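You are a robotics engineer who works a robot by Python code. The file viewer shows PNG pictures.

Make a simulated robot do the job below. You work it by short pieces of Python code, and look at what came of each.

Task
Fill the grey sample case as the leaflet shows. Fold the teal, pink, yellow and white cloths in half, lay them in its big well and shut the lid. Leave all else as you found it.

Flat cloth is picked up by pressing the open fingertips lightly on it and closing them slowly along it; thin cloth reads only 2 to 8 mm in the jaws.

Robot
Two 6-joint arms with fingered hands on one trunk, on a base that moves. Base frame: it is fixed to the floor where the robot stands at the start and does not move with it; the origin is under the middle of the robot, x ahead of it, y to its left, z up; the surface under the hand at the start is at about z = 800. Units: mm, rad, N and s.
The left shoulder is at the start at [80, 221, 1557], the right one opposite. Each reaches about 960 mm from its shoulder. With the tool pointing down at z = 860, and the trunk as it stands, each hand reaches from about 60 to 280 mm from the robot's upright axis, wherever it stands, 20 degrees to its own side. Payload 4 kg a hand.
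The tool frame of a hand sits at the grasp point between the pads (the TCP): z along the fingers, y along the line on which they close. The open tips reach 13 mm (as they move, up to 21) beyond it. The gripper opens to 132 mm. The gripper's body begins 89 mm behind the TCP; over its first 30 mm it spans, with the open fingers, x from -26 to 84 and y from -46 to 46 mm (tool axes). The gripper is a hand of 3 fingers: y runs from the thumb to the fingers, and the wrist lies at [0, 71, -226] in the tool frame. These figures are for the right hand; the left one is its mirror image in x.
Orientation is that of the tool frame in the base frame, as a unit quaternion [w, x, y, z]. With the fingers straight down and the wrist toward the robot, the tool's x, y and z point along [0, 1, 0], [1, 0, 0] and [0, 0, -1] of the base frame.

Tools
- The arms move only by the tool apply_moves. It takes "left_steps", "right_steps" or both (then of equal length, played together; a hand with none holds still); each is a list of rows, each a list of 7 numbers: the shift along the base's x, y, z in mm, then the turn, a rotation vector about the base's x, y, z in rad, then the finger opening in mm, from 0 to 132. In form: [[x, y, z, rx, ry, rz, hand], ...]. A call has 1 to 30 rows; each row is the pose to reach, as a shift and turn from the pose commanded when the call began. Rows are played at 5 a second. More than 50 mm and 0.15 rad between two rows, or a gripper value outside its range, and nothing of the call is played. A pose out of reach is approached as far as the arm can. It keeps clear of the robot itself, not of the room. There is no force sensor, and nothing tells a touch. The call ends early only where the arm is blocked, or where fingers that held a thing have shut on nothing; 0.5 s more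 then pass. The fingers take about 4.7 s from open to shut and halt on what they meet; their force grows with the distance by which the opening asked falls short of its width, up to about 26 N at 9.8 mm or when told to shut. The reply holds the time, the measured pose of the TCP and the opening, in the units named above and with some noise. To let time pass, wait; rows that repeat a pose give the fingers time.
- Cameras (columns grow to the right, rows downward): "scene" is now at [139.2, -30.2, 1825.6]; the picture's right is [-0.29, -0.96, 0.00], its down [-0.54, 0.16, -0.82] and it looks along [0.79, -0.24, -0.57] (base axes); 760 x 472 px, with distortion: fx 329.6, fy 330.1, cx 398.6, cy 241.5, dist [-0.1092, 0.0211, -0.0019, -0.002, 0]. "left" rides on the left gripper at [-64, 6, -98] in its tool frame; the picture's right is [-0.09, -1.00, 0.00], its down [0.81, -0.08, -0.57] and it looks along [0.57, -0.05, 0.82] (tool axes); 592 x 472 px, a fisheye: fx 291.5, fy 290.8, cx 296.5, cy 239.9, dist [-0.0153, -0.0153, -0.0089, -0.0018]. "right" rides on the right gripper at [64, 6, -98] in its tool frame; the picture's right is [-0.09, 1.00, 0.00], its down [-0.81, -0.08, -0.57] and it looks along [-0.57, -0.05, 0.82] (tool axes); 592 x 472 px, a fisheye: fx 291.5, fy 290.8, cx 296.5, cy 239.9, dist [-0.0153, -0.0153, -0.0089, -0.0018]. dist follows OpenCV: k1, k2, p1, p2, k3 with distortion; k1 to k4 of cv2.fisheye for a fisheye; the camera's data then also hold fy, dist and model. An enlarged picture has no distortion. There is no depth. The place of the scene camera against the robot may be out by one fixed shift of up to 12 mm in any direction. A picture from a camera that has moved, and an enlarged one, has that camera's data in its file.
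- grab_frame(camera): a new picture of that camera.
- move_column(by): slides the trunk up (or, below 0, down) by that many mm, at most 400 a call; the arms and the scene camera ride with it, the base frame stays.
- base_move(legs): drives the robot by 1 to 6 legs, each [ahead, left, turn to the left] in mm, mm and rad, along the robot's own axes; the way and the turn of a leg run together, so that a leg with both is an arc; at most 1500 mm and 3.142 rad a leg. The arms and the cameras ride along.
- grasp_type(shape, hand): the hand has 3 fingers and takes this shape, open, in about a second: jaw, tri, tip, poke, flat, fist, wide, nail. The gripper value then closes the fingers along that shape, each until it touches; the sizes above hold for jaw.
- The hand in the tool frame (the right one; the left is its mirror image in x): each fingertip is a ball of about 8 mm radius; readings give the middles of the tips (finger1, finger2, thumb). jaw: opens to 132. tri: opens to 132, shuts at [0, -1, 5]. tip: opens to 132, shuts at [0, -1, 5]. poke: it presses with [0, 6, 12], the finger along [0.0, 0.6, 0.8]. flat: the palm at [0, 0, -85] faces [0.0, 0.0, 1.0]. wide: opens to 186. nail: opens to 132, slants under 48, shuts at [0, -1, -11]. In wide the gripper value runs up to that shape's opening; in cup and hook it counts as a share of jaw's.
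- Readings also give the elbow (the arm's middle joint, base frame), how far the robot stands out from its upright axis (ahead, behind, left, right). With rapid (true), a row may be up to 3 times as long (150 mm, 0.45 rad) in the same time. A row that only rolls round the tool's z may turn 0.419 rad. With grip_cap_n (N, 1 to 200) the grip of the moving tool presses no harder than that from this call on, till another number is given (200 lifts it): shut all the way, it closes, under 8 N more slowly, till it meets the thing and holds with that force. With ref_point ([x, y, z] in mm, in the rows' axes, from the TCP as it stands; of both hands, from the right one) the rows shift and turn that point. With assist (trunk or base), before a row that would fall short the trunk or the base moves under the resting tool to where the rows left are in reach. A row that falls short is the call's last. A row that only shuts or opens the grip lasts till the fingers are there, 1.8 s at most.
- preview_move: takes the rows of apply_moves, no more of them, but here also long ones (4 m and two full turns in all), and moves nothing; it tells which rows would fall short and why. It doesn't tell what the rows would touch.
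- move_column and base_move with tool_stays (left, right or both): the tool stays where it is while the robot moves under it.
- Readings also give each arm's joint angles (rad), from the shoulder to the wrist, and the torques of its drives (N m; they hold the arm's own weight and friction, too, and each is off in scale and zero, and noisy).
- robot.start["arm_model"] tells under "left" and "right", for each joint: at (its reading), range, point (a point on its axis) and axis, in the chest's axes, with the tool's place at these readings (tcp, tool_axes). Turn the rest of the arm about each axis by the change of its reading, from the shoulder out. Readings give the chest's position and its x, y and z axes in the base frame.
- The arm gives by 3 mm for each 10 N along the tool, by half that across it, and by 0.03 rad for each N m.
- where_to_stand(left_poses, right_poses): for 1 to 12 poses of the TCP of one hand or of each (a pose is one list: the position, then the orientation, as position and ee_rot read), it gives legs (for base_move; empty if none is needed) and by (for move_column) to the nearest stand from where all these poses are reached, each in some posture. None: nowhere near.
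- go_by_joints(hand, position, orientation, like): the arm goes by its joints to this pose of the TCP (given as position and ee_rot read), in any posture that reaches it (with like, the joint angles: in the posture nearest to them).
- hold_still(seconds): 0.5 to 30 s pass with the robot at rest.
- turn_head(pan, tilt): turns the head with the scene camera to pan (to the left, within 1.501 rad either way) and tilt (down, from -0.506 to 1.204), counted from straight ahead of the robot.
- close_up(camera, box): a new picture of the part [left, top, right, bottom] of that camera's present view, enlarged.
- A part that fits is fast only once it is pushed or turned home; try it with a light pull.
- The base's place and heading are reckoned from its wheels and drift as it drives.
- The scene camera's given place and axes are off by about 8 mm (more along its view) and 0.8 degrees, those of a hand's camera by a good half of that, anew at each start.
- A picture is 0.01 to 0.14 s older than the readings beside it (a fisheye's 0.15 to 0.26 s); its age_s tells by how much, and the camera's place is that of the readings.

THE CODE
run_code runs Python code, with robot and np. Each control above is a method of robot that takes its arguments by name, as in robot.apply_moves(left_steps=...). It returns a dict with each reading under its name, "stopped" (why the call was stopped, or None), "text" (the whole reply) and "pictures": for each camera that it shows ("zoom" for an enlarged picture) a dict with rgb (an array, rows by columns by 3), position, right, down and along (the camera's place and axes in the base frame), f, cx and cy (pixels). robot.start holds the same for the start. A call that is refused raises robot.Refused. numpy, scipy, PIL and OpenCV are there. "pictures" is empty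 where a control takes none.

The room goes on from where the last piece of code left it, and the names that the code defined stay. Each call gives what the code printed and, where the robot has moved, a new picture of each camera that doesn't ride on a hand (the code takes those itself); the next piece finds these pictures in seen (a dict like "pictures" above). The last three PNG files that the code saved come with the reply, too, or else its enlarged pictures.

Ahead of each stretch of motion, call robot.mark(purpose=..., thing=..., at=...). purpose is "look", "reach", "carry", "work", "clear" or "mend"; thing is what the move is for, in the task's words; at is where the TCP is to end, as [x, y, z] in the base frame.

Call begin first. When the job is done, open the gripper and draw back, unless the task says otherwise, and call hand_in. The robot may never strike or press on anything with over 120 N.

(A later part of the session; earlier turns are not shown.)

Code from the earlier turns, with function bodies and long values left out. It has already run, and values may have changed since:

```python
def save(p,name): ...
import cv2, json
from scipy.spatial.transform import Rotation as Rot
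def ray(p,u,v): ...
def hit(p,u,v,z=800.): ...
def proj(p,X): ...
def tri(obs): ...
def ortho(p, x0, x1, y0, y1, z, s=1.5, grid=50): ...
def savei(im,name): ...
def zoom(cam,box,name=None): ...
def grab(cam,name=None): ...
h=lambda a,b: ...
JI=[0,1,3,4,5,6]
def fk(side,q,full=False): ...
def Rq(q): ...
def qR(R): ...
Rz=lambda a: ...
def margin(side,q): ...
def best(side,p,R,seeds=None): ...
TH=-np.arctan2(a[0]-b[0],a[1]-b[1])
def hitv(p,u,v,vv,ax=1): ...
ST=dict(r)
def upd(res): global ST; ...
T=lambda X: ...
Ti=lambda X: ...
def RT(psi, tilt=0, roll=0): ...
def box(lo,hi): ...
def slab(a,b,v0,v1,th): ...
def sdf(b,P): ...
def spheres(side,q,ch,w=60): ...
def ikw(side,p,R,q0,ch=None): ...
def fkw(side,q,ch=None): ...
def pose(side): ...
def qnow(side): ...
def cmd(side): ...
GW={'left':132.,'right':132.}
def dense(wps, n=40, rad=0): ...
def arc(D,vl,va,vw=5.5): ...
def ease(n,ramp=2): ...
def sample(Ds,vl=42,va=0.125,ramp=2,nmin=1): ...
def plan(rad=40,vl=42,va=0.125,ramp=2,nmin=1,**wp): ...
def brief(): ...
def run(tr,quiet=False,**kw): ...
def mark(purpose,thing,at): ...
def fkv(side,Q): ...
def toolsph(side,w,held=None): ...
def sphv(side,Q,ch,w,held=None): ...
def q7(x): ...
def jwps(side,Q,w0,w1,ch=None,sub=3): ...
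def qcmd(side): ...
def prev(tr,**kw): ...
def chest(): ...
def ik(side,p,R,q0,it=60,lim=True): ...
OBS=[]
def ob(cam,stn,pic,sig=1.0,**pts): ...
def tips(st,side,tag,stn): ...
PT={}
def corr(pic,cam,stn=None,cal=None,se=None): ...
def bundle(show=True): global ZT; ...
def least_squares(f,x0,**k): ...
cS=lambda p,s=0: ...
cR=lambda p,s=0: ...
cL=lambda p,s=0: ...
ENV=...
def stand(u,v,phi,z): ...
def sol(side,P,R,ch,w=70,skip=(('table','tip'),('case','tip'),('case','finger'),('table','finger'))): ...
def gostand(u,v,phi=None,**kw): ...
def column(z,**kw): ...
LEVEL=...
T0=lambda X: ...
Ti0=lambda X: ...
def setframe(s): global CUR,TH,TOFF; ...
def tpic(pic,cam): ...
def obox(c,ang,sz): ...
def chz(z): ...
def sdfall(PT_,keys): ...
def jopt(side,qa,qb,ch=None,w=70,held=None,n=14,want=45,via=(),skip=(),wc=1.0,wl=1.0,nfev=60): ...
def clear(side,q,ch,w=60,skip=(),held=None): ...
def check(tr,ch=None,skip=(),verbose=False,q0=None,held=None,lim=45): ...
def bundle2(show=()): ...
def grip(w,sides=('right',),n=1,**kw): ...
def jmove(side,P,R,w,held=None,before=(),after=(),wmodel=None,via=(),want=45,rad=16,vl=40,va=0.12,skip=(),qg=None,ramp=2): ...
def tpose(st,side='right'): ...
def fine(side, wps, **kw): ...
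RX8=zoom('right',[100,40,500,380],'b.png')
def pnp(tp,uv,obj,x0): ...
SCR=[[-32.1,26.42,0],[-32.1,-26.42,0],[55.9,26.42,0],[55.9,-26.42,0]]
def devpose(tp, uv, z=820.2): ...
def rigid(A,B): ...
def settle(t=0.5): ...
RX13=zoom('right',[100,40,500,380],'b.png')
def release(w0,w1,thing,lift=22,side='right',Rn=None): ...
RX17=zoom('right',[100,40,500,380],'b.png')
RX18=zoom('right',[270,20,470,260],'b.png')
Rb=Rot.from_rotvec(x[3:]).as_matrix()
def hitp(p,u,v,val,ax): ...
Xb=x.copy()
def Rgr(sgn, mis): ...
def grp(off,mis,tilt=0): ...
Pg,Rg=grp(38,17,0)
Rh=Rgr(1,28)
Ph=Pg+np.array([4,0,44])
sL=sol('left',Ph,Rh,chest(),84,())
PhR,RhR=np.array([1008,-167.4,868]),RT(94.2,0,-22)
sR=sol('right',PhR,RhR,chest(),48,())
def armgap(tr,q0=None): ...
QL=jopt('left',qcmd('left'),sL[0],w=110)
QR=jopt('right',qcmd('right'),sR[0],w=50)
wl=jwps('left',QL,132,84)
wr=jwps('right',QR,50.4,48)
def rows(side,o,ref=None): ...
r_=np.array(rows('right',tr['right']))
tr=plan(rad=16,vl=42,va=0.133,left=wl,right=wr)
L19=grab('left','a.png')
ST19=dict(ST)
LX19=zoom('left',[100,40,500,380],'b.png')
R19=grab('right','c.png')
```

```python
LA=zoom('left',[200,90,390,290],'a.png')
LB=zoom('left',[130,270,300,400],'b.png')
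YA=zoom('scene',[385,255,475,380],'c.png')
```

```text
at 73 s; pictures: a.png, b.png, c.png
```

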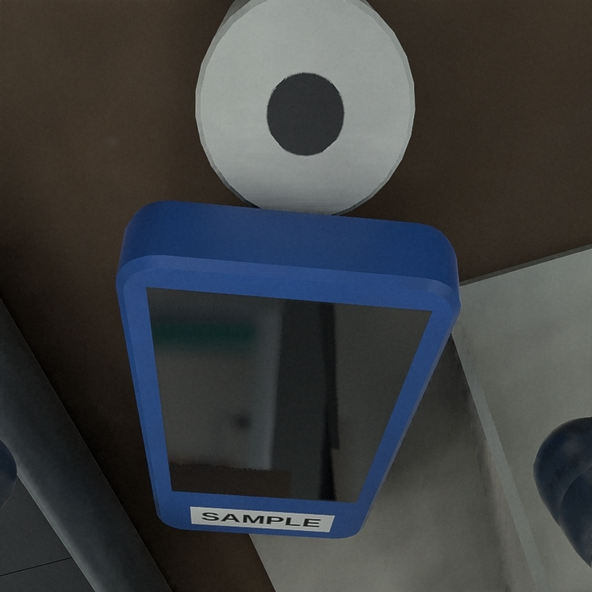

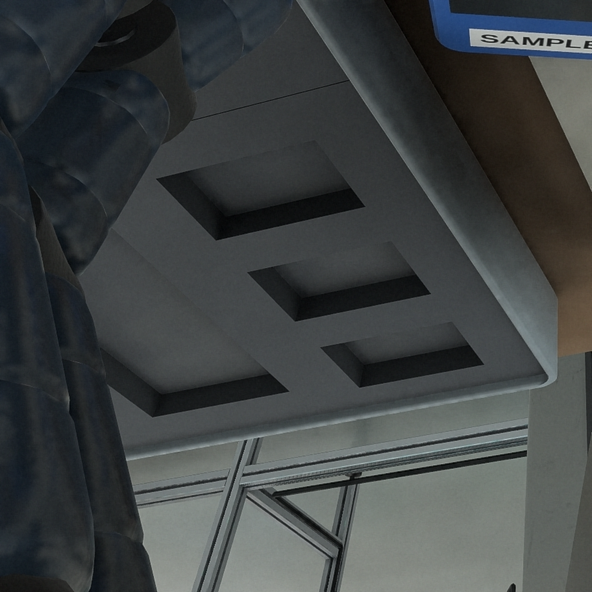

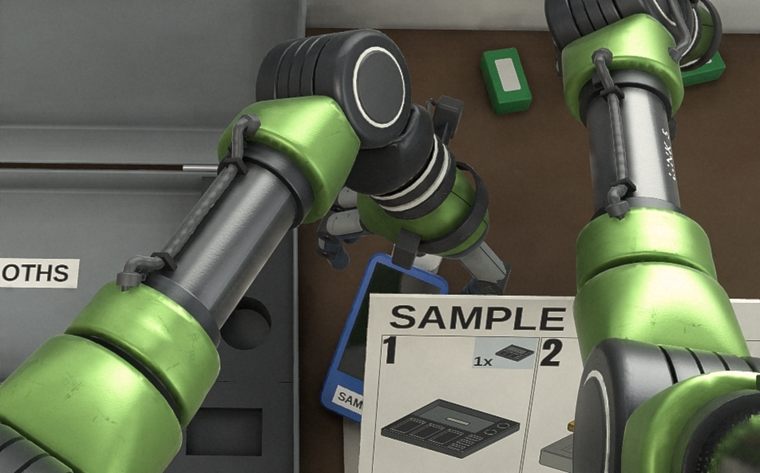

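```python
ob('left',1,LA,1.5,fNL=(172,491),fNR=(357,502),fFL=(146,287),fFR=(433,311),roll2b=(305,114))
ob('right',1,RX18,1.5,fNL=(152,399),fNR=(257,391),fFL=(225,155),fFR=(390,165),roll2b=(312,22))
ob('left',1,LB,1.8,p3BL=(156,179),p3BR=(316,142),p3FR=(365,207),p3FL=(218,240),p2BL=(247,272),p2BR=(391,241),p2FR=(431,293),p2FL=(297,321),p1BL=(320,347),p1BR=(451,322),p1FR=(484,365),p1FL=(359,387),d3FR=(289,391),d3FL=(153,417))
ob('left',1,L19,1.0,h1=(99,161))
ob('right',1,RX17,1.2,h1=(203,272),h2=(111,129))
ob('right',1,R19,0.8,g2c=(295,161),g1c=(446,157),g3c=(150,188))
ob('right',1,RX13,1.2,d2FL=(378,157),d2FR=(185,175),d3FL=(126,181),d3BL=(213,423),d1FR=(441,150))
ob('right',1,RX8,1.2,d1FL=(375,152),d1FR=(181,173),d2FL=(125,180),d2BL=(211,422))
tips(ST19,'left','d',1);ob('left',1,LX19,3,df1=(166,324),df2=(173,365),dth=(386,366))
LEVEL[5].append('roll2b')
bundle2(['fNL','fNR','fFL','fFR','roll2b','roll2','roll','g1c','g2c','g3c','d3FL','d3BR','p1FL','p3BR','h1','h2'])
A=np.array(SCR);B=np.array([T0(PT[n]) for n in('fNL','fNR','fFL','fFR')])
rr,_=Rot.align_vectors(B-B.mean(0),A-A.mean(0));Rb=rr.as_matrix();Xb=np.r_[B.mean(0)-Rb@A.mean(0),rr.as_rotvec()];print(Xb[:3],np.degrees(rr.as_euler('ZYX')))
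pnp(tpic(LA,'left'),[(172,491),(357,502),(146,287),(433,311)],SCR,Xb)
```

```text
rms 5.97 bad [('right', 'roll', [-1.8, 4.1]), ('right', 'LBR', [0.1, -2.6]), ('left', 'd2FR', [1.6, -2.3]), ('right', 'h1', [3.7, -0.7]), ('left', 'h1', [46.9, 81.8])]
scene [ 0.92  0.43 -0.16] [  1.6  -5.9 -11. ]
left [ 0.52  0.22 -0.44] [ 3.5 -2.4 -0.8]
right [0.2  0.42 0.07] [-2.5  4.4 -0.8]
stands {1: ([-0.2, 1.5], 0.27)} ZT 802.9
fNL [737.9  81.  834.2]
fNR [716.6  31.8 833.3]
fFL [810.7  50.6 872.7]
fFR [789.7   0.9 873.4]
roll2b [827.   14.2 858.4]
roll2 [826.9  14.9 858.5]
roll [957.8  70.5 858.7]
g1c [1007.5  -83.8  824.3]
g2c [1013.5 -168.9  824.2]
g3c [1026.  -256.2  824.1]
d3FL [568.9 296.2 836.1]
d3BR [698.2 228.5 836.2]
p1FL [561.5 198.  836.3]
p3BR [705.1 140.5 836.5]
h1 [774.  155.8 835.2]
h2 [852.2 155.7 835.8]
[753.88  45.21 848.11] [-22.91 -26.4   -0.  ]
pnp pos [755.4  44.7 850.5] rot deg [ -5.4 -26.5 -22.5] res 0.3
at 73 s; pictures: none, as the robot has not moved
```

```python
OBS[:]=[(o[:3]+('h2',)+o[4:]) if (o[2] is L19 and o[3]=='h1') else o for o in OBS]
bundle2(['fNL','fNR','fFL','fFR','roll2b','roll2','roll','g1c','g2c','g3c','d3FL','d3BR','p1FL','p3BR','h1','h2'])
B=np.array([T0(PT[n]) for n in('fNL','fNR','fFL','fFR')])
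rr,_=Rot.align_vectors(B-B.mean(0),A-A.mean(0));Rb=rr.as_matrix();Xb=np.r_[B.mean(0)-Rb@A.mean(0),rr.as_rotvec()];print(Xb[:3],np.degrees(rr.as_euler('ZYX')))
print(np.linalg.norm(B[0]-B[1]),np.linalg.norm(B[2]-B[3]),np.linalg.norm(B[0]-B[2]),np.linalg.norm(B[1]-B[3]))
xl=pnp(tpic(LA,'left'),[(172,491),(357,502),(146,287),(433,311)],SCR,Xb)
xr=pnp(tpic(RX18,'right'),[(152,399),(257,391),(225,155),(390,165)],SCR,Xb)
```

```text
rms 0.88 bad [('right', 'roll', [-1.9, 4.2]), ('right', 'LBR', [0.1, -2.6]), ('left', 'h2', [-2.1, -1.4])]
scene [ 0.92  0.46 -0.15] [  1.2  -5.8 -10.8]
left [ 0.58  0.2  -0.4 ] [ 3.7 -2.3 -1.4]
right [0.18 0.41 0.07] [-2.4  4.3 -0.6]
stands {1: ([-0.3, 1.2], 0.27)} ZT 803.1
fNL [737.8  80.8 834. ]
fNR [716.3  31.5 832.9]
fFL [810.7  50.4 872.4]
fFR [789.4   0.3 872.8]
roll2b [827.   13.8 857.8]
roll2 [827.1  14.4 858.2]
roll [958.   70.1 858.3]
g1c [1007.6  -84.2  824.4]
g2c [1013.5 -169.2  824.2]
g3c [1026.  -256.5  824.2]
d3FL [569.  296.1 836.2]
d3BR [698.3 228.2 836.2]
p1FL [561.7 197.9 836.3]
p3BR [705.3 140.3 836.6]
h1 [772.4 155.2 835.7]
h2 [851.7 155.4 835.9]
[753.73  44.92 847.77] [-23.02 -26.28   0.2 ]
53.844439327567514 54.410003411055236 87.74427169669652 88.96654954617783
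pnp pos [755.7  44.3 851. ] rot deg [ -5.4 -26.5 -22.5] res 0.3
pnp pos [754.4  46.1 849.9] rot deg [ -6.9 -26.3 -22.3] res 1.0
at 73 s; pictures: none, as the robot has not moved
```

```python
Rb=Rot.from_euler('ZYX',np.radians([-22.6,-26.7,0])).as_matrix();Xb=np.r_[754.8,44.8,849.2,0,0,0]
ENV['blueF']=(Xb[:3]+Rb@[0,0,-8.5],Rb,np.array([63.2,32,8.5]))
Pg,Rg=grp(38,17,-0.5);Pg=Pg-Rb[:,2]*0.5
Pm=Pg+[1,0,18]
tr=fine('left',[(Pm,Rgr(1,21),82),(Pg,Rg,80)],vl=11,va=0.05)
check(tr);armgap(tr)
mark('mend','blue device',Ti(Pg))
run(tr)
La=zoom('left',[100,40,500,380],'a.png')
```

```text
track err [ 0.4  0.1 -0.3] [ 0.08 -0.14 -0.08]
left 6 rows; ikerr 0.000 margin 0.69 maxdq 0.05 q [-0.86  0.39  0.88  0.77 -1.11  1.37] {'blueF': (7, 'tip', 5), 'leaf': (7, 'flange', 5), 'strut2': (24, 'finger', 5), 'roll2': (28, 'tip', 5), 'case': (24, 'tip', 5), 'leafbase': (44, 'tip', 5)}
arm gap (48, 0, 'flange', 'fore')
left T [789.2  31.1 864.8] w 81.0 q [-0.86  0.39  0.88  0.76 -1.11  1.38] cmd err [0.8 0.5 0.7]
right T [1007.3 -168.2  867.8] w 48.6 q [ 0.43  0.17  1.16 -0.77 -0.97 -1.3 ] cmd err [ 0.3  0.  -0.2]
chest [ 355.9  138.1 1559.3] robot [377.7, 23.7, -0.004] clock 74.7 stopped None
at 75 s; pictures: scene, a.png
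```

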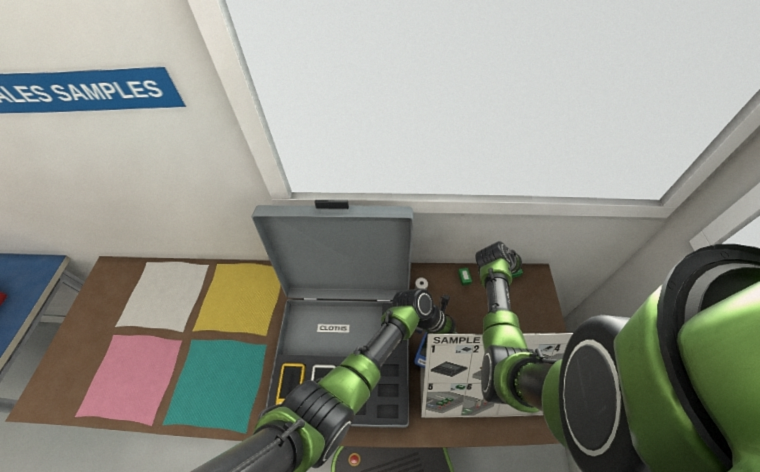

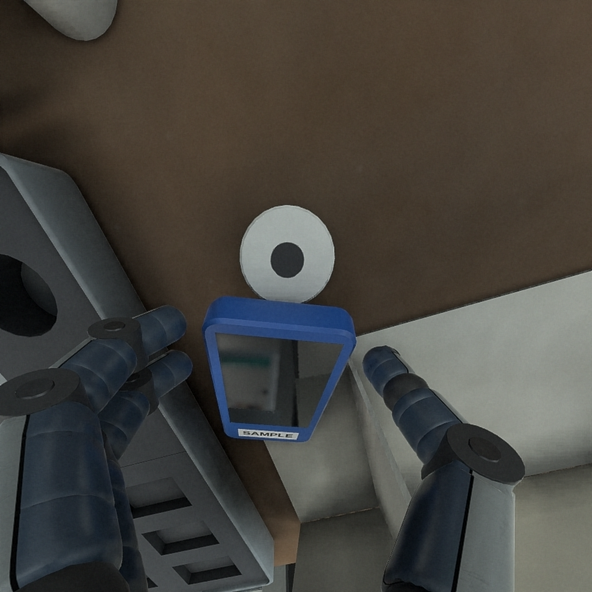

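```python
Lb=zoom('left',[200,130,390,330],'a.png')
def tipsin(x,side):
    p,Rt=tpose(ST,side);Rd=Rot.from_rotvec(x[3:]).as_matrix()
    print([(Rd.T@(p+Rt@np.array(t)-x[:3])).round(1) for t in ST[side+'_fingertips']])
x=pnp(tpic(La,'left'),[(229,421),(307,427),(216,333),(341,343)],SCR,xl);tipsin(x,'left')
```

```text
pnp pos [754.4  45.3 844.5] rot deg [ -5.  -26.9 -22.7] res 0.6
[array([52.2, 49.4, -8.2]), array([29.6, 49.8, -0.8]), array([ 42.3, -50.2,  -2.2])]
at 75 s; pictures: a.png
```

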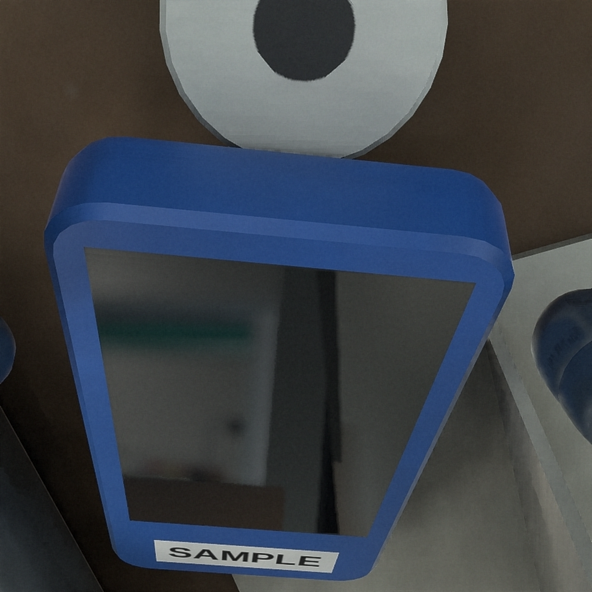

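```python
settle()
Lb=zoom('left',[200,130,390,330],'a.png')
def corners(p,uv,win=5):
    g=cv2.GaussianBlur(p['rgb'],(0,0),1.0).astype(np.float32);g=g[...,2]+0.5*g[...,0]+0.5*g[...,1]
    c=np.array(uv,np.float32).reshape(-1,1,2).copy();cv2.cornerSubPix(g,c,(win,win),(-1,-1),(3,40,0.01));return c.reshape(-1,2)
```

```text
at 75 s; pictures: scene, a.png
```

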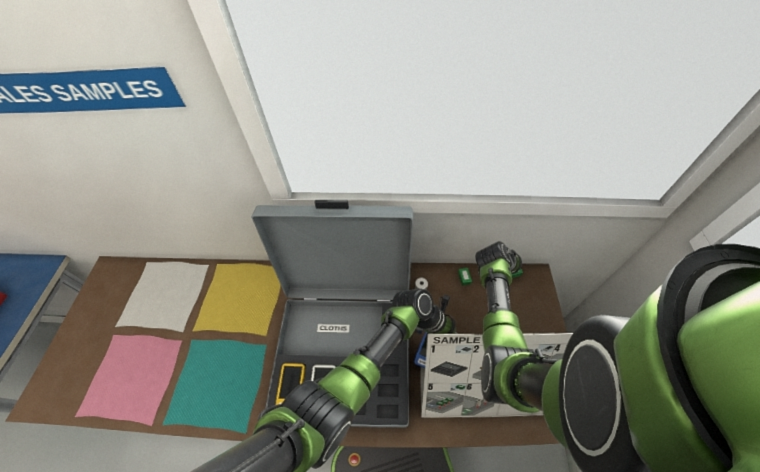

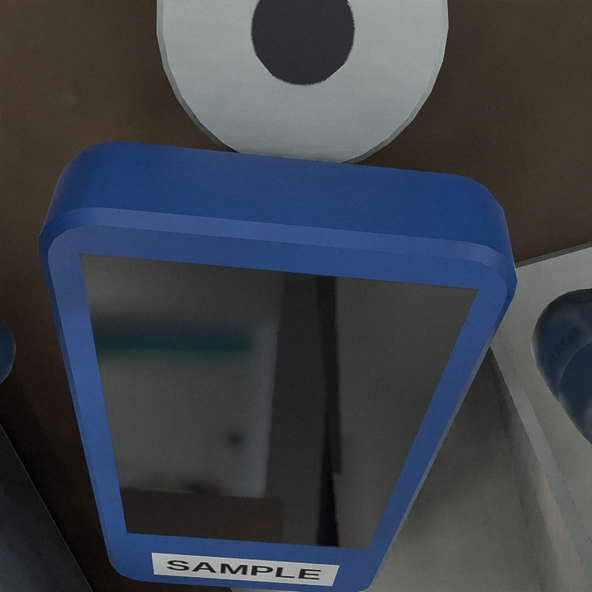

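```python
uv=[(127,533),(369,549),(79,253),(477,290)]
x=pnp(tpic(Lb,'left'),uv,SCR,xl);tipsin(x,'left')
SCR2=[[-32.3,26.7,0],[-32.3,-26.7,0],[56.1,26.7,0],[56.1,-26.7,0]]
x=pnp(tpic(Lb,'left'),uv,SCR2,xl);tipsin(x,'left')
print(tri([(tpic(Lb,'left'),79,253),(tpic(LA,'left'),146,287),(tpic(RX18,'right'),225,155)]),tri([(tpic(Lb,'left'),477,290),(tpic(LA,'left'),433,311),(tpic(RX18,'right'),390,165)]))
```

```text
pnp pos [754.8  44.6 849.9] rot deg [ -5.7 -26.3 -22.4] res 0.8
[array([ 49.6,  49.4, -11.5]), array([26.9, 49.9, -4.3]), array([ 38.9, -50.1,  -6.9])]
pnp pos [754.2  44.8 848.8] rot deg [ -5.7 -26.2 -22.5] res 0.5
[array([ 50.7,  49.5, -10.8]), array([28. , 50. , -3.6]), array([ 40. , -50.1,  -6.2])]
(array([810.65,  50.44, 872.4 ]), [0.07867955072129719, 0.04284841117058165, 0.07527852791152036]) (array([789.48,   0.51, 873.11]), [0.23535154659099583, 0.25010097604981546, 0.26033797890258026])
at 75 s; pictures: none, as the robot has not moved
```

```python
p0,Rc=cmd('left');d=Rz(TH)@(Rb@[-2,0,-1.4])
run({'left':[(p0+d,Rc,75),(p0+d,Rc,70)]},quiet=True,grip_cap_n=24)
grip(48,('left',))
settle()
Lc=zoom('left',[200,130,390,330],'a.png');ST20=dict(ST)
```

```text
left width 60.1 [[-12.5, 38.5, 5.4], [11.4, 38.7, 5.3], [0.8, -38.3, 2.9]] [788.1  31.3 862. ]
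at 78 s; pictures: scene, a.png
```

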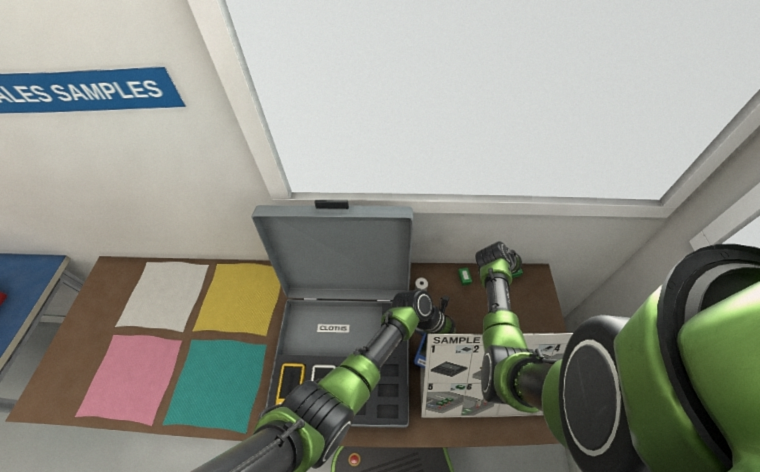

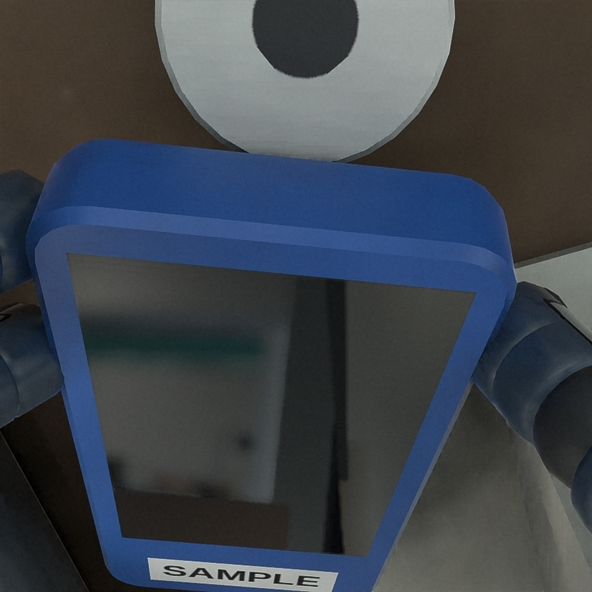

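```python
x=pnp(tpic(Lc,'left'),[(121,538),(368,556),(67,252),(476,293)],SCR2,xl);tipsin(x,'left')
def attach(x,side):
    p,Rt=tpose(ST,side);Rd=Rot.from_rotvec(x[3:]).as_matrix();return Rt.T@(x[:3]-p),Rt.T@Rd
def tcpfor(att,c,yaw=0,pitch=0,roll=0):
    Rd=Rot.from_euler('ZYX',np.radians([yaw,pitch,roll])).as_matrix();Rt=Rd@att[1].T
    return np.array(c,float)-Rt@att[0],Rz(TH)@Rt
att=attach(x,'left')
HB=[list(att[0]+att[1]@np.array([a,b,-8.5]))+[10] for a in(-55,-20,20,55) for b in(-24,24)]
ENV.pop('blueF')
wps=[tcpfor(att,x[:3]+[1,0,14],-22.4,-21),tcpfor(att,(750,50,886),-20,-9),tcpfor(att,(738,100,893),-14,-2),tcpfor(att,(690,190,888),-5,0),tcpfor(att,(640,256,876),0,0),tcpfor(att,(635,262.3,866),0,0)]
tr=plan(rad=30,vl=22,va=0.07,ramp=2,left=[(Ti(a),b,48) for a,b in wps])
check(tr,held=HB);armgap(tr);prev(tr)
print(np.array([T(o[0]) for o in tr['left']]).round(0))
```

```text
pnp pos [754.   46.  848.9] rot deg [ -6.3 -25.9 -22.5] res 0.9
[array([ 49.4,  38.4, -12.9]), array([26.6, 38.4, -5.9]), array([ 37.7, -38.5,  -7.8])]
left 19 rows; ikerr 0.000 margin 0.44 maxdq 0.09 q [-0.42  0.03  1.34  0.71 -1.56  1.72] {'leafbase': (4, 'held', 0), 'roll2': (6, 'held', 0), 'table': (7, 'held', 0), 'leaf': (9, 'flange', 0), 'case': (4, 'tip', 18), 'strut2': (24, 'held', 0), 'lid': (27, 'wrist', 6), 'whiteP': (19, 'tip', 18)}
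arm gap (58, 4, 'flange', 'fore')
every row is in reach
left fingertips at the last pose, as now bent (base frame): [[744.0, 80.0, 854.0], [722.0, 86.0, 861.0], [710.0, 9.0, 858.0]]
[[788.  31. 864.]
 [789.  31. 869.]
 [789.  32. 875.]
 [789.  34. 880.]
 [787.  37. 884.]
 [785.  48. 887.]
 [781.  66. 889.]
 [775.  86. 889.]
 [768. 106. 888.]
 [759. 125. 887.]
 [750. 143. 886.]
 [741. 162. 885.]
 [731. 180. 883.]
 [720. 198. 881.]
 [708. 215. 878.]
 [696. 232. 875.]
 [685. 248. 871.]
 [677. 259. 867.]
 [674. 262. 861.]]
at 78 s; pictures: scene
```

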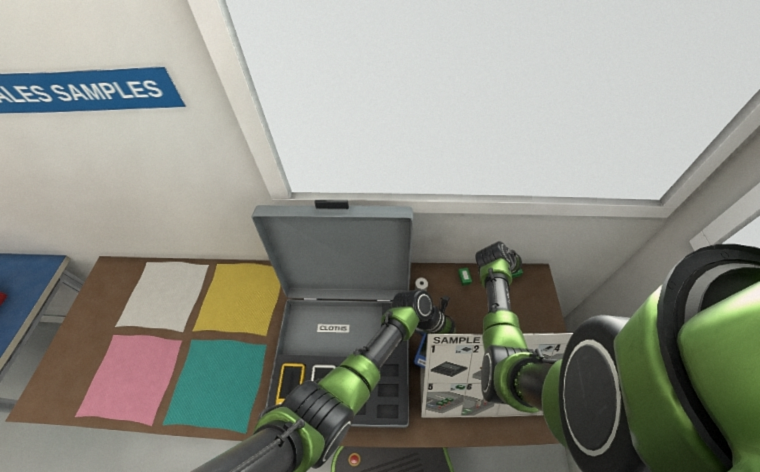

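```python
wps[-1]=tcpfor(att,(635,262.3,870),0,0);wps[-2]=tcpfor(att,(640,256,879),0,0)
tr=plan(rad=30,vl=22,va=0.07,ramp=2,left=[(Ti(a),b,48) for a,b in wps])
mark('carry','blue device',tr['left'][-1][0])
run(tr,quiet=True);settle();brief()
L21=grab('left');ST21=dict(ST)
Ld=zoom('left',[190,140,400,360],'a.png')
savei(ortho(tpic(L21,'left'),540,740,130,400,836,s=4,grid=10),'b.png')
Yd=zoom('scene',[310,350,410,430],'c.png')
```

```text
left T [674.3 262.5 865.6] w 59.8 q [-0.42  0.03  1.35  0.71 -1.57  1.72] cmd err [0.1 0.4 0.3]
right T [1007.3 -168.   867.9] w 48.6 q [ 0.44  0.17  1.16 -0.77 -0.96 -1.3 ] cmd err [ 0.2  0.2 -0.1]
chest [ 355.6  139.  1559.3] robot [377.7, 23.7, -0.004] clock 82.7 stopped None
at 83 s; pictures: scene, a.png, b.png, c.png
```

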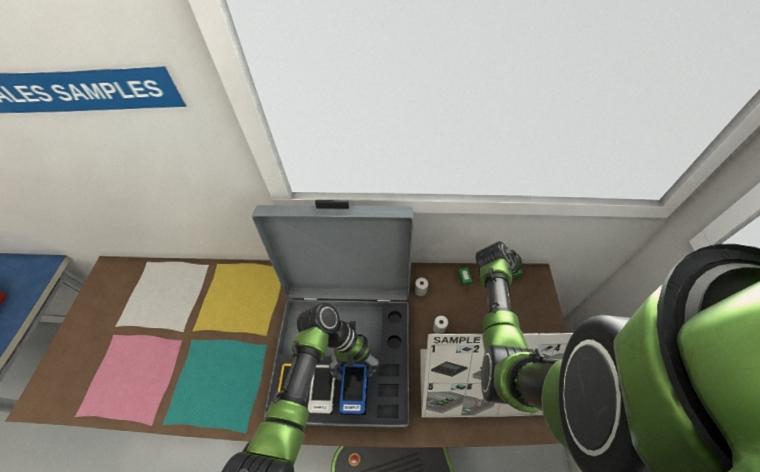

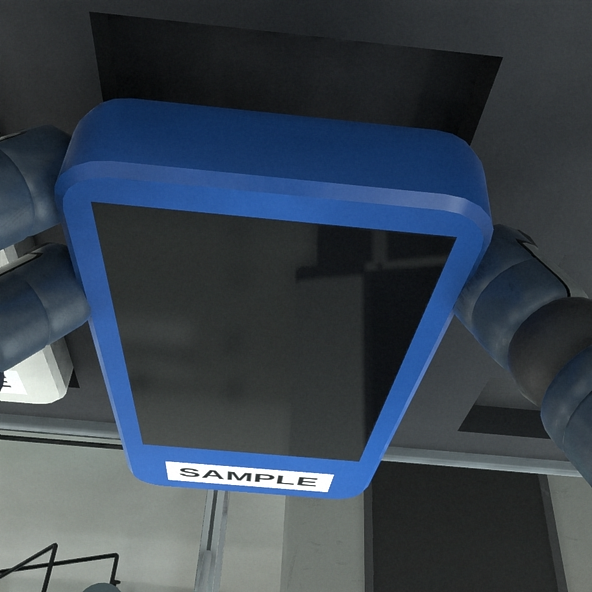

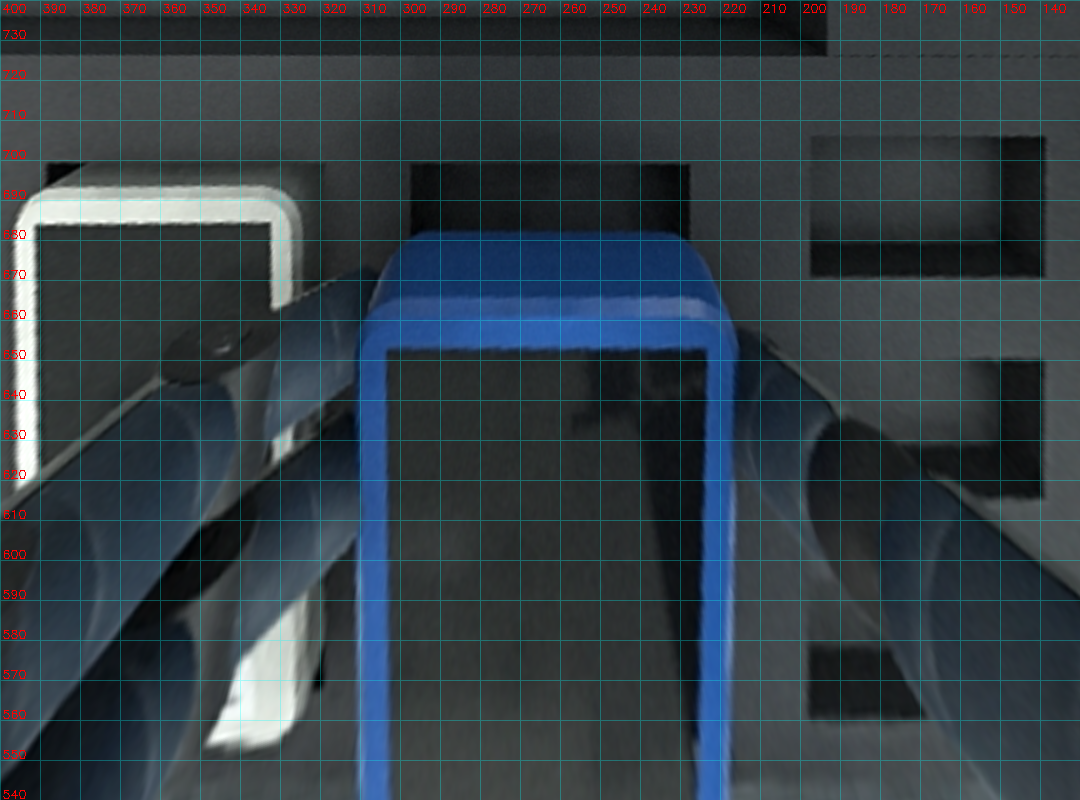

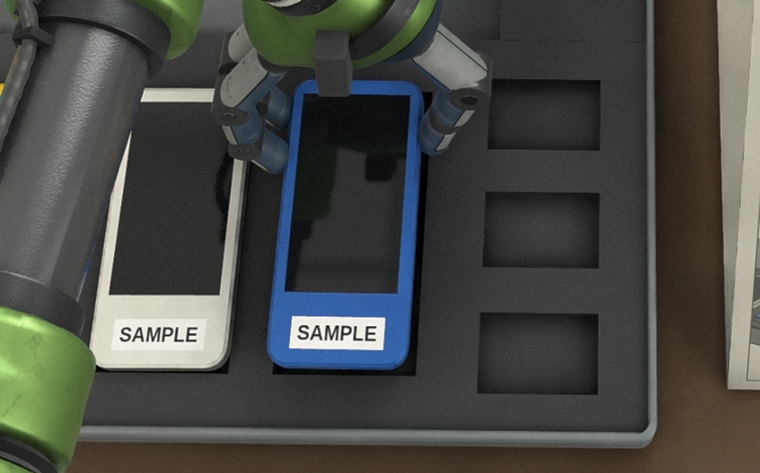

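```python
tl=tpic(Ld,'left');ts=tpic(Yd,'scene')
uvl=[(143,444),(360,461),(91,202),(456,237)];uvs=[(286,291),(397,292),(304,95),(410,96)]
x=pnp(tl,uvl,SCR2,[635,262,870,0,0,0]);tipsin(x,'left')
B=np.array([tri([(tl,*a),(ts,*b)])[0] for a,b in zip(uvl,uvs)]);print(B.round(1))
A=np.array(SCR2);rr,_=Rot.align_vectors(B-B.mean(0),A-A.mean(0));print(B.mean(0)-rr.apply(A.mean(0)),np.degrees(rr.as_rotvec()))
print('pocket hand',hit(tl,90,12,836),hit(tl,503,57,836))
print('pocket scene',hit(ts,272,375,836),hit(ts,415,376,836),hit(ts,431,92,836))
```

```text
pnp pos [634.7 263.2 869.3] rot deg [ 0.2 -1.8 -0.1] res 0.2
[array([ 49.5,  38. , -13.6]), array([26.9, 38. , -5.9]), array([ 37.7, -38.9,  -8. ])]
[[600.5 289.8 867.5]
 [600.6 236.4 867.4]
 [689.4 289.9 869.8]
 [689.4 236.1 869.9]]
[633.08 263.04 868.32] [ 0.01 -1.55 -0.04]
pocket hand [698.79 296.94 836.  ] [698.71 227.05 836.  ]
pocket scene [568.46 296.79 836.  ] [568.69 228.21 836.  ] [699.53 228.6  836.  ]
at 83 s; pictures: none, as the robot has not moved
```

```python
x[:3]=[633.9,263.1,869.0]
att=attach(x,'left')
a,b=tcpfor(att,(632.8,262.2,854.6),0,-4)
am,bm=tcpfor(att,(633,262.2,860),0,-3.5)
tr=fine('left',[(am,bm,48),(a,b,48)],vl=6)
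mark('carry','blue device',tr['left'][-1][0])
run(tr,quiet=True);settle();brief()
Ld=zoom('left',[190,140,400,360],'a.png');Yd=zoom('scene',[310,350,410,430],'c.png')
```

```text
track err [0.1 0.4 0.3] [ 0.14 -0.16 -0.26]
left T [674.  261.9 853.3] w 59.8 q [-0.42  0.01  1.34  0.71 -1.52  1.69] cmd err [0.9 0.6 0.9]
right T [1007.2 -168.2  867.8] w 48.6 q [ 0.43  0.17  1.16 -0.77 -0.96 -1.3 ] cmd err [ 0.1  0.1 -0.2]
chest [ 355.3  138.8 1559.4] robot [377.7, 23.7, -0.004] clock 84.4 stopped None
at 84 s; pictures: scene, a.png, c.png
```

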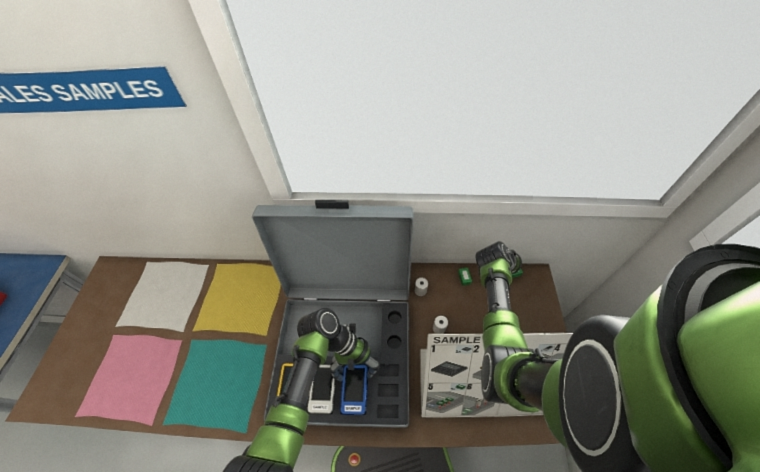

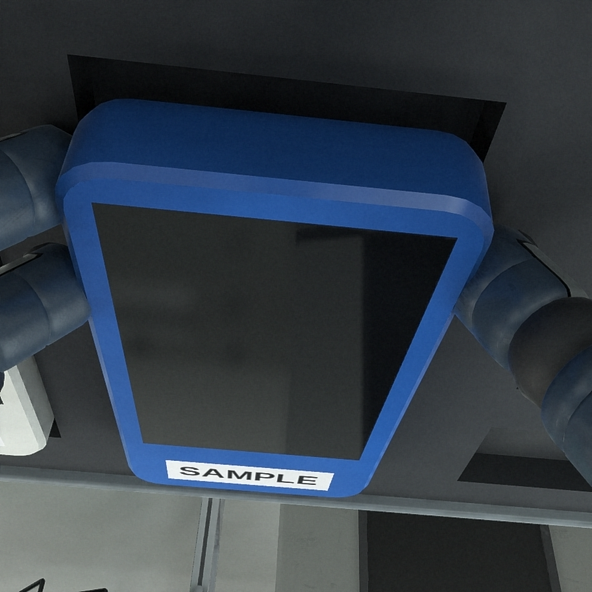

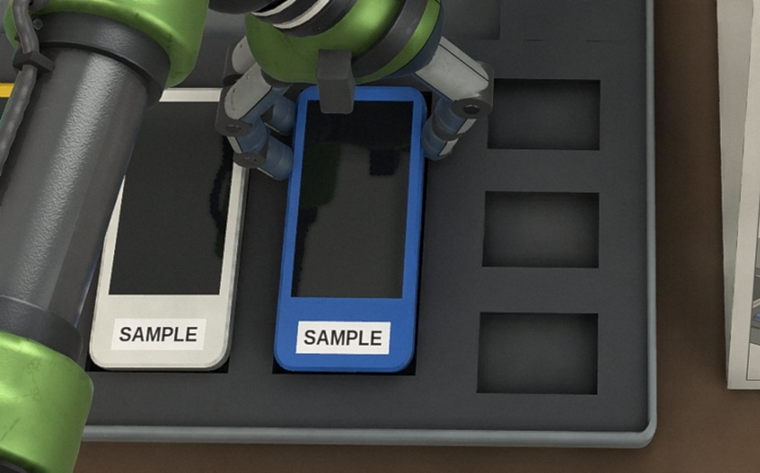

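```python
release(59.8,74,'blue device',lift=30,side='left')
Yd=zoom('scene',[265,345,415,430],'c.png');Ld=zoom('left',[100,40,500,380],'a.png')
```

```text
left T [673.2 261.6 883. ] w 72.7 q [-0.42 -0.01  1.46  0.71 -1.59  1.75] cmd err [0.  0.4 0.6]
right T [1007.2 -168.1  867.9] w 48.6 q [ 0.44  0.17  1.16 -0.77 -0.96 -1.3 ] cmd err [ 0.1  0.2 -0.1]
chest [ 355.3  138.9 1559.3] robot [377.7, 23.7, -0.004] clock 86.7 stopped None
at 87 s; pictures: scene, c.png, a.png
```

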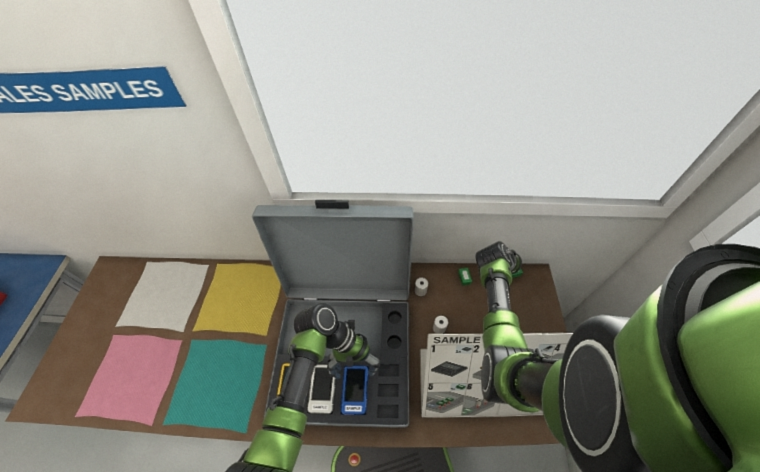

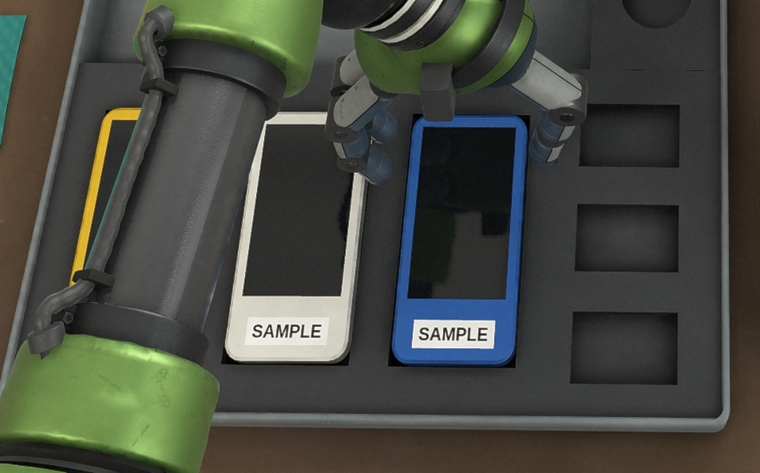

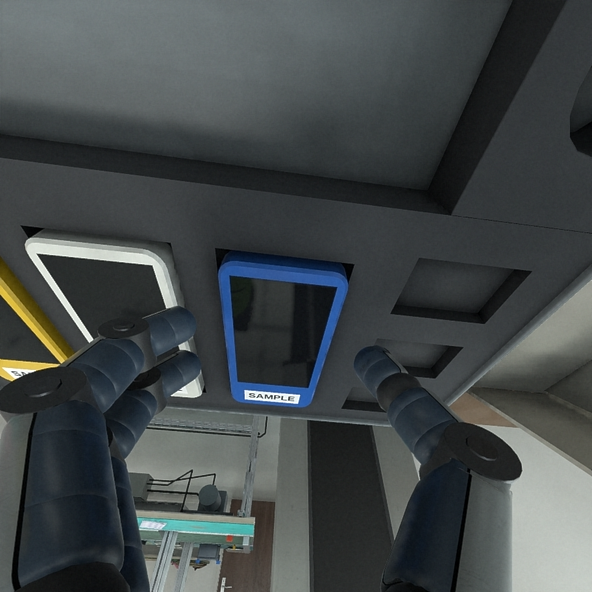

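```python
ENV['blueP']=obox([633.5,262.3,837],0,[127,64,17])
R22=grab('right');t22=tpic(R22,'right')
savei(ortho(t22,965,1075,-305,-45,824.3,s=4.5,grid=10),'a.png')
SKF=tuple((k,n) for k in ['g1','g2','g3','roll1','roll2','table','case','leafbase','blueP'] for n in('tip',))
for z in (1560,1545,1580):
  print(z)
  for rl in (-6,-10,-14):
    for n,P,R,w in [('g2',(1013.5,-169,823),RT(94.2,0,rl),46),('p1',(579,169,850),RT(0,0,rl),40),('g1',(1007.6,-84,823),RT(99.5,0,rl),46),('p3',(689,169,850),RT(0,0,rl),40),('p3H',(689,169,875),RT(0,0,rl),40),('g3',(1026,-256.5,823),RT(104,0,rl),68),('p2',(634,169,850),RT(90,0,rl),62)]:
        s=sol('right',P,R,chz(z),w,SKF)
        print('  ',rl,n,None if s is None else (round(float(s[0][3]),2),round(float(s[1]),2),s[2][:3]))
```

```text
1560
   -6 g2 (0.58, 0.55, [(19, 'wall', 'wrist'), (24, 'sill', 'wrist'), (26, 'g3', 'finger')])
   -6 p1 (1.57, 0.19, [(33, 'case', 'finger'), (48, 'blueP', 'finger'), (67, 'leaf', 'wrist')])
   -6 g1 (0.71, 0.67, [(25, 'wall', 'palm'), (28, 'g2', 'finger'), (30, 'g1', 'finger')])
   -6 p3 (1.38, 0.07, [(24, 'leaf', 'fore'), (33, 'case', 'finger'), (57, 'blueP', 'finger')])
   -6 p3H None
   -6 g3 None
   -6 p2 (1.51, 0.02, [(30, 'blueP', 'finger'), (31, 'leaf', 'finger'), (33, 'case', 'finger')])
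   -10 g2 (0.7, 0.66, [(25, 'g3', 'finger'), (27, 'g1', 'finger'), (27, 'wall', 'palm')])
   -10 p1 (1.53, 0.16, [(32, 'case', 'finger'), (45, 'blueP', 'finger'), (70, 'table', 'finger')])
   -10 g1 (0.8, 0.76, [(28, 'g2', 'finger'), (29, 'g1', 'finger'), (33, 'wall', 'palm')])
   -10 p3 (1.34, 0.05, [(31, 'leaf', 'fore'), (32, 'case', 'finger'), (55, 'blueP', 'finger')])
   -10 p3H None
   -10 g3 (0.48, 0.45, [(14, 'wall', 'palm'), (26, 'g3', 'finger'), (29, 'g2', 'finger')])
   -10 p2 (1.52, 0.03, [(29, 'blueP', 'finger'), (30, 'leaf', 'finger'), (32, 'case', 'finger')])
   -14 g2 (0.78, 0.75, [(25, 'g3', 'finger'), (26, 'g1', 'finger'), (28, 'g2', 'finger')])
   -14 p1 (1.48, 0.13, [(30, 'case', 'finger'), (42, 'blueP', 'finger'), (68, 'table', 'finger')])
   -14 g1 (0.87, 0.83, [(27, 'g2', 'finger'), (28, 'g1', 'finger'), (37, 'leaf', 'fore')])
   -14 p3 (1.29, 0.03, [(30, 'case', 'finger'), (38, 'leaf', 'fore'), (52, 'blueP', 'finger')])
   -14 p3H None
   -14 g3 (0.6, 0.56, [(22, 'wall', 'palm'), (26, 'g3', 'finger'), (28, 'g2', 'finger')])
   -14 p2 (1.51, 0.04, [(28, 'blueP', 'finger'), (30, 'case', 'finger'), (30, 'leaf', 'finger')])
1545
   -6 g2 (0.72, 0.69, [(19, 'wall', 'wrist'), (24, 'sill', 'wrist'), (26, 'g3', 'finger')])
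   -6 p1 (1.62, 0.15, [(33, 'case', 'finger'), (48, 'blueP', 'finger'), (67, 'leaf', 'wrist')])
   -6 g1 (0.82, 0.78, [(25, 'wall', 'palm'), (28, 'g2', 'finger'), (30, 'g1', 'finger')])
   -6 p3 (1.44, 0.03, [(22, 'leaf', 'fore'), (33, 'case', 'finger'), (57, 'blueP', 'finger')])
   -6 p3H None
   -6 g3 (0.53, 0.5, [(7, 'wall', 'palm'), (23, 'sill', 'wrist'), (27, 'g3', 'finger')])
   -6 p2 None
   -10 g2 (0.81, 0.78, [(25, 'g3', 'finger'), (27, 'g1', 'finger'), (27, 'wall', 'palm')])
   -10 p1 (1.59, 0.12, [(32, 'case', 'finger'), (45, 'blueP', 'finger'), (70, 'table', 'finger')])
   -10 g1 (0.9, 0.86, [(28, 'g2', 'finger'), (29, 'g1', 'finger'), (33, 'wall', 'palm')])
   -10 p3 (1.4, 0.01, [(28, 'leaf', 'fore'), (32, 'case', 'finger'), (55, 'blueP', 'finger')])
   -10 p3H None
   -10 g3 (0.65, 0.62, [(14, 'wall', 'palm'), (26, 'g3', 'finger'), (29, 'g2', 'finger')])
   -10 p2 None
   -14 g2 (0.88, 0.85, [(25, 'g3', 'finger'), (26, 'g1', 'finger'), (28, 'g2', 'finger')])
   -14 p1 (1.54, 0.09, [(30, 'case', 'finger'), (42, 'blueP', 'finger'), (68, 'table', 'finger')])
   -14 g1 (0.96, 0.92, [(23, 'leaf', 'fore'), (27, 'g2', 'finger'), (28, 'g1', 'finger')])
   -14 p3 None
   -14 p3H None
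   -14 g3 (0.73, 0.7, [(22, 'wall', 'palm'), (26, 'g3', 'finger'), (28, 'g2', 'finger')])
   -14 p2 None
1580
   -6 g2 None
   -6 p1 (1.49, 0.24, [(33, 'case', 'finger'), (48, 'blueP', 'finger'), (67, 'leaf', 'wrist')])
   -6 g1 (0.5, 0.46, [(25, 'wall', 'palm'), (28, 'g2', 'finger'), (30, 'g1', 'finger')])
   -6 p3 (1.3, 0.13, [(28, 'leaf', 'fore'), (33, 'case', 'finger'), (57, 'blueP', 'finger')])
   -6 p3H (1.4, 0.06, [(38, 'leaf', 'fore'), (58, 'case', 'finger'), (74, 'blueP', 'finger')])
   -6 g3 None
   -6 p2 (1.43, 0.08, [(30, 'blueP', 'finger'), (31, 'leaf', 'finger'), (33, 'case', 'finger')])
   -10 g2 (0.48, 0.45, [(25, 'g3', 'finger'), (27, 'g1', 'finger'), (27, 'wall', 'palm')])
   -10 p1 (1.45, 0.21, [(32, 'case', 'finger'), (45, 'blueP', 'finger'), (70, 'table', 'finger')])
   -10 g1 (0.63, 0.6, [(28, 'g2', 'finger'), (29, 'g1', 'finger'), (33, 'wall', 'palm')])
   -10 p3 (1.25, 0.11, [(32, 'case', 'finger'), (36, 'leaf', 'fore'), (55, 'blueP', 'finger')])
   -10 p3H (1.36, 0.04, [(46, 'leaf', 'fore'), (57, 'case', 'finger'), (72, 'blueP', 'finger')])
   -10 g3 None
   -10 p2 (1.43, 0.09, [(29, 'blueP', 'finger'), (30, 'leaf', 'finger'), (32, 'case', 'finger')])
   -14 g2 (0.61, 0.57, [(25, 'g3', 'finger'), (26, 'g1', 'finger'), (28, 'g2', 'finger')])
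   -14 p1 (1.4, 0.18, [(30, 'case', 'finger'), (42, 'blueP', 'finger'), (68, 'table', 'finger')])
   -14 g1 (0.72, 0.69, [(27, 'g2', 'finger'), (28, 'g1', 'finger'), (41, 'table', 'finger')])
   -14 p3 (1.2, 0.1, [(30, 'case', 'finger'), (43, 'leaf', 'fore'), (52, 'blueP', 'finger')])
   -14 p3H (1.31, 0.02, [(51, 'leaf', 'fore'), (55, 'case', 'finger'), (70, 'blueP', 'finger')])
   -14 g3 None
   -14 p2 (1.43, 0.1, [(28, 'blueP', 'finger'), (30, 'case', 'finger'), (30, 'leaf', 'finger')])
at 87 s; pictures: a.png
```

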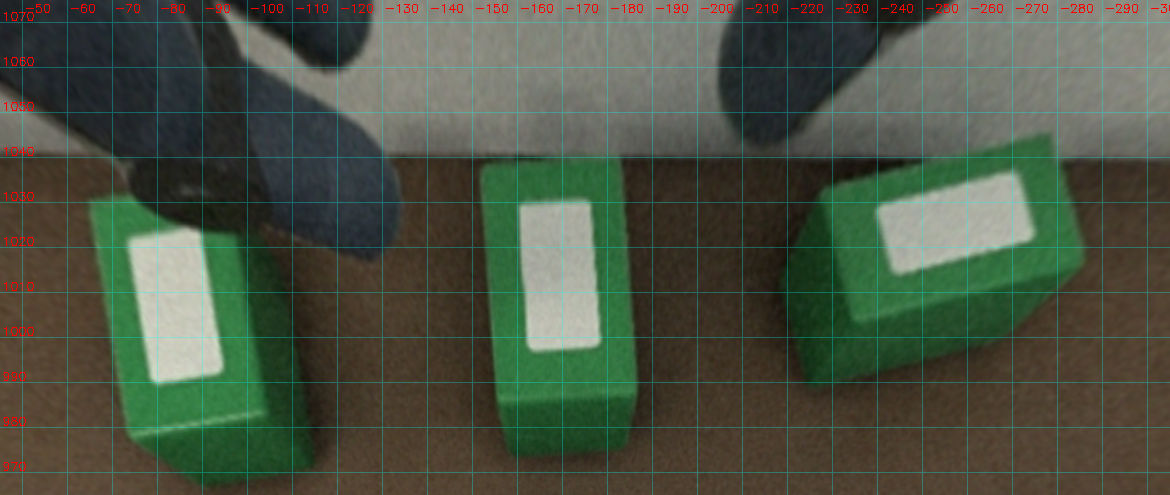

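```python
ENV['g1']=obox([1007,-84.3,813.7],9.5,[53,31,21.3]);ENV['g2']=obox([1013,-169.3,813.7],3.8,[53,31,21.3]);ENV['g3']=obox([1024.7,-256.7,813.7],13.5,[31,53,21.3])
def gpose(c,R,zb): 
    return np.array([c[0],c[1],zb])-(Rz(-TH)@R)[:,2]*4.7
Rg=RT(93.8,0.8,-10);Pg=gpose((1013,-169.3),Rg,818.2)
tr=fine('right',[(Pg+[-1,0,20],RT(93.8,0.8,-14),46),(Pg,Rg,45)],vl=13,va=0.06)
check(tr);armgap(tr)
mark('reach','green box',Ti(Pg))
run(tr,quiet=True)
grip(18,grip_cap_n=18);settle()
ST23=dict(ST);R23=zoom('right',[190,110,410,330],'a.png')
```

```text
track err [ 0.1  0.2 -0.1] [ 0.05 -0.05  0.1 ]
right 5 rows; ikerr 0.000 margin 0.68 maxdq 0.13 q [ 0.42  0.41  0.71 -0.8  -0.98 -1.28] {'g2': (6, 'tip', 4), 'leaf': (30, 'fore', 0), 'g1': (23, 'tip', 4), 'g3': (17, 'tip', 4), 'wall': (29, 'palm', 4), 'table': (5, 'tip', 4), 'sill': (33, 'wrist', 3)}
arm gap (258, 0, 'flange', 'elbow')
right width 29.2 [[11.9, 22.2, 5.1], [-12.2, 22.1, 4.5], [0.1, -21.3, 3.1]] [1012.2 -169.5  822.6]
at 90 s; pictures: scene, a.png
```

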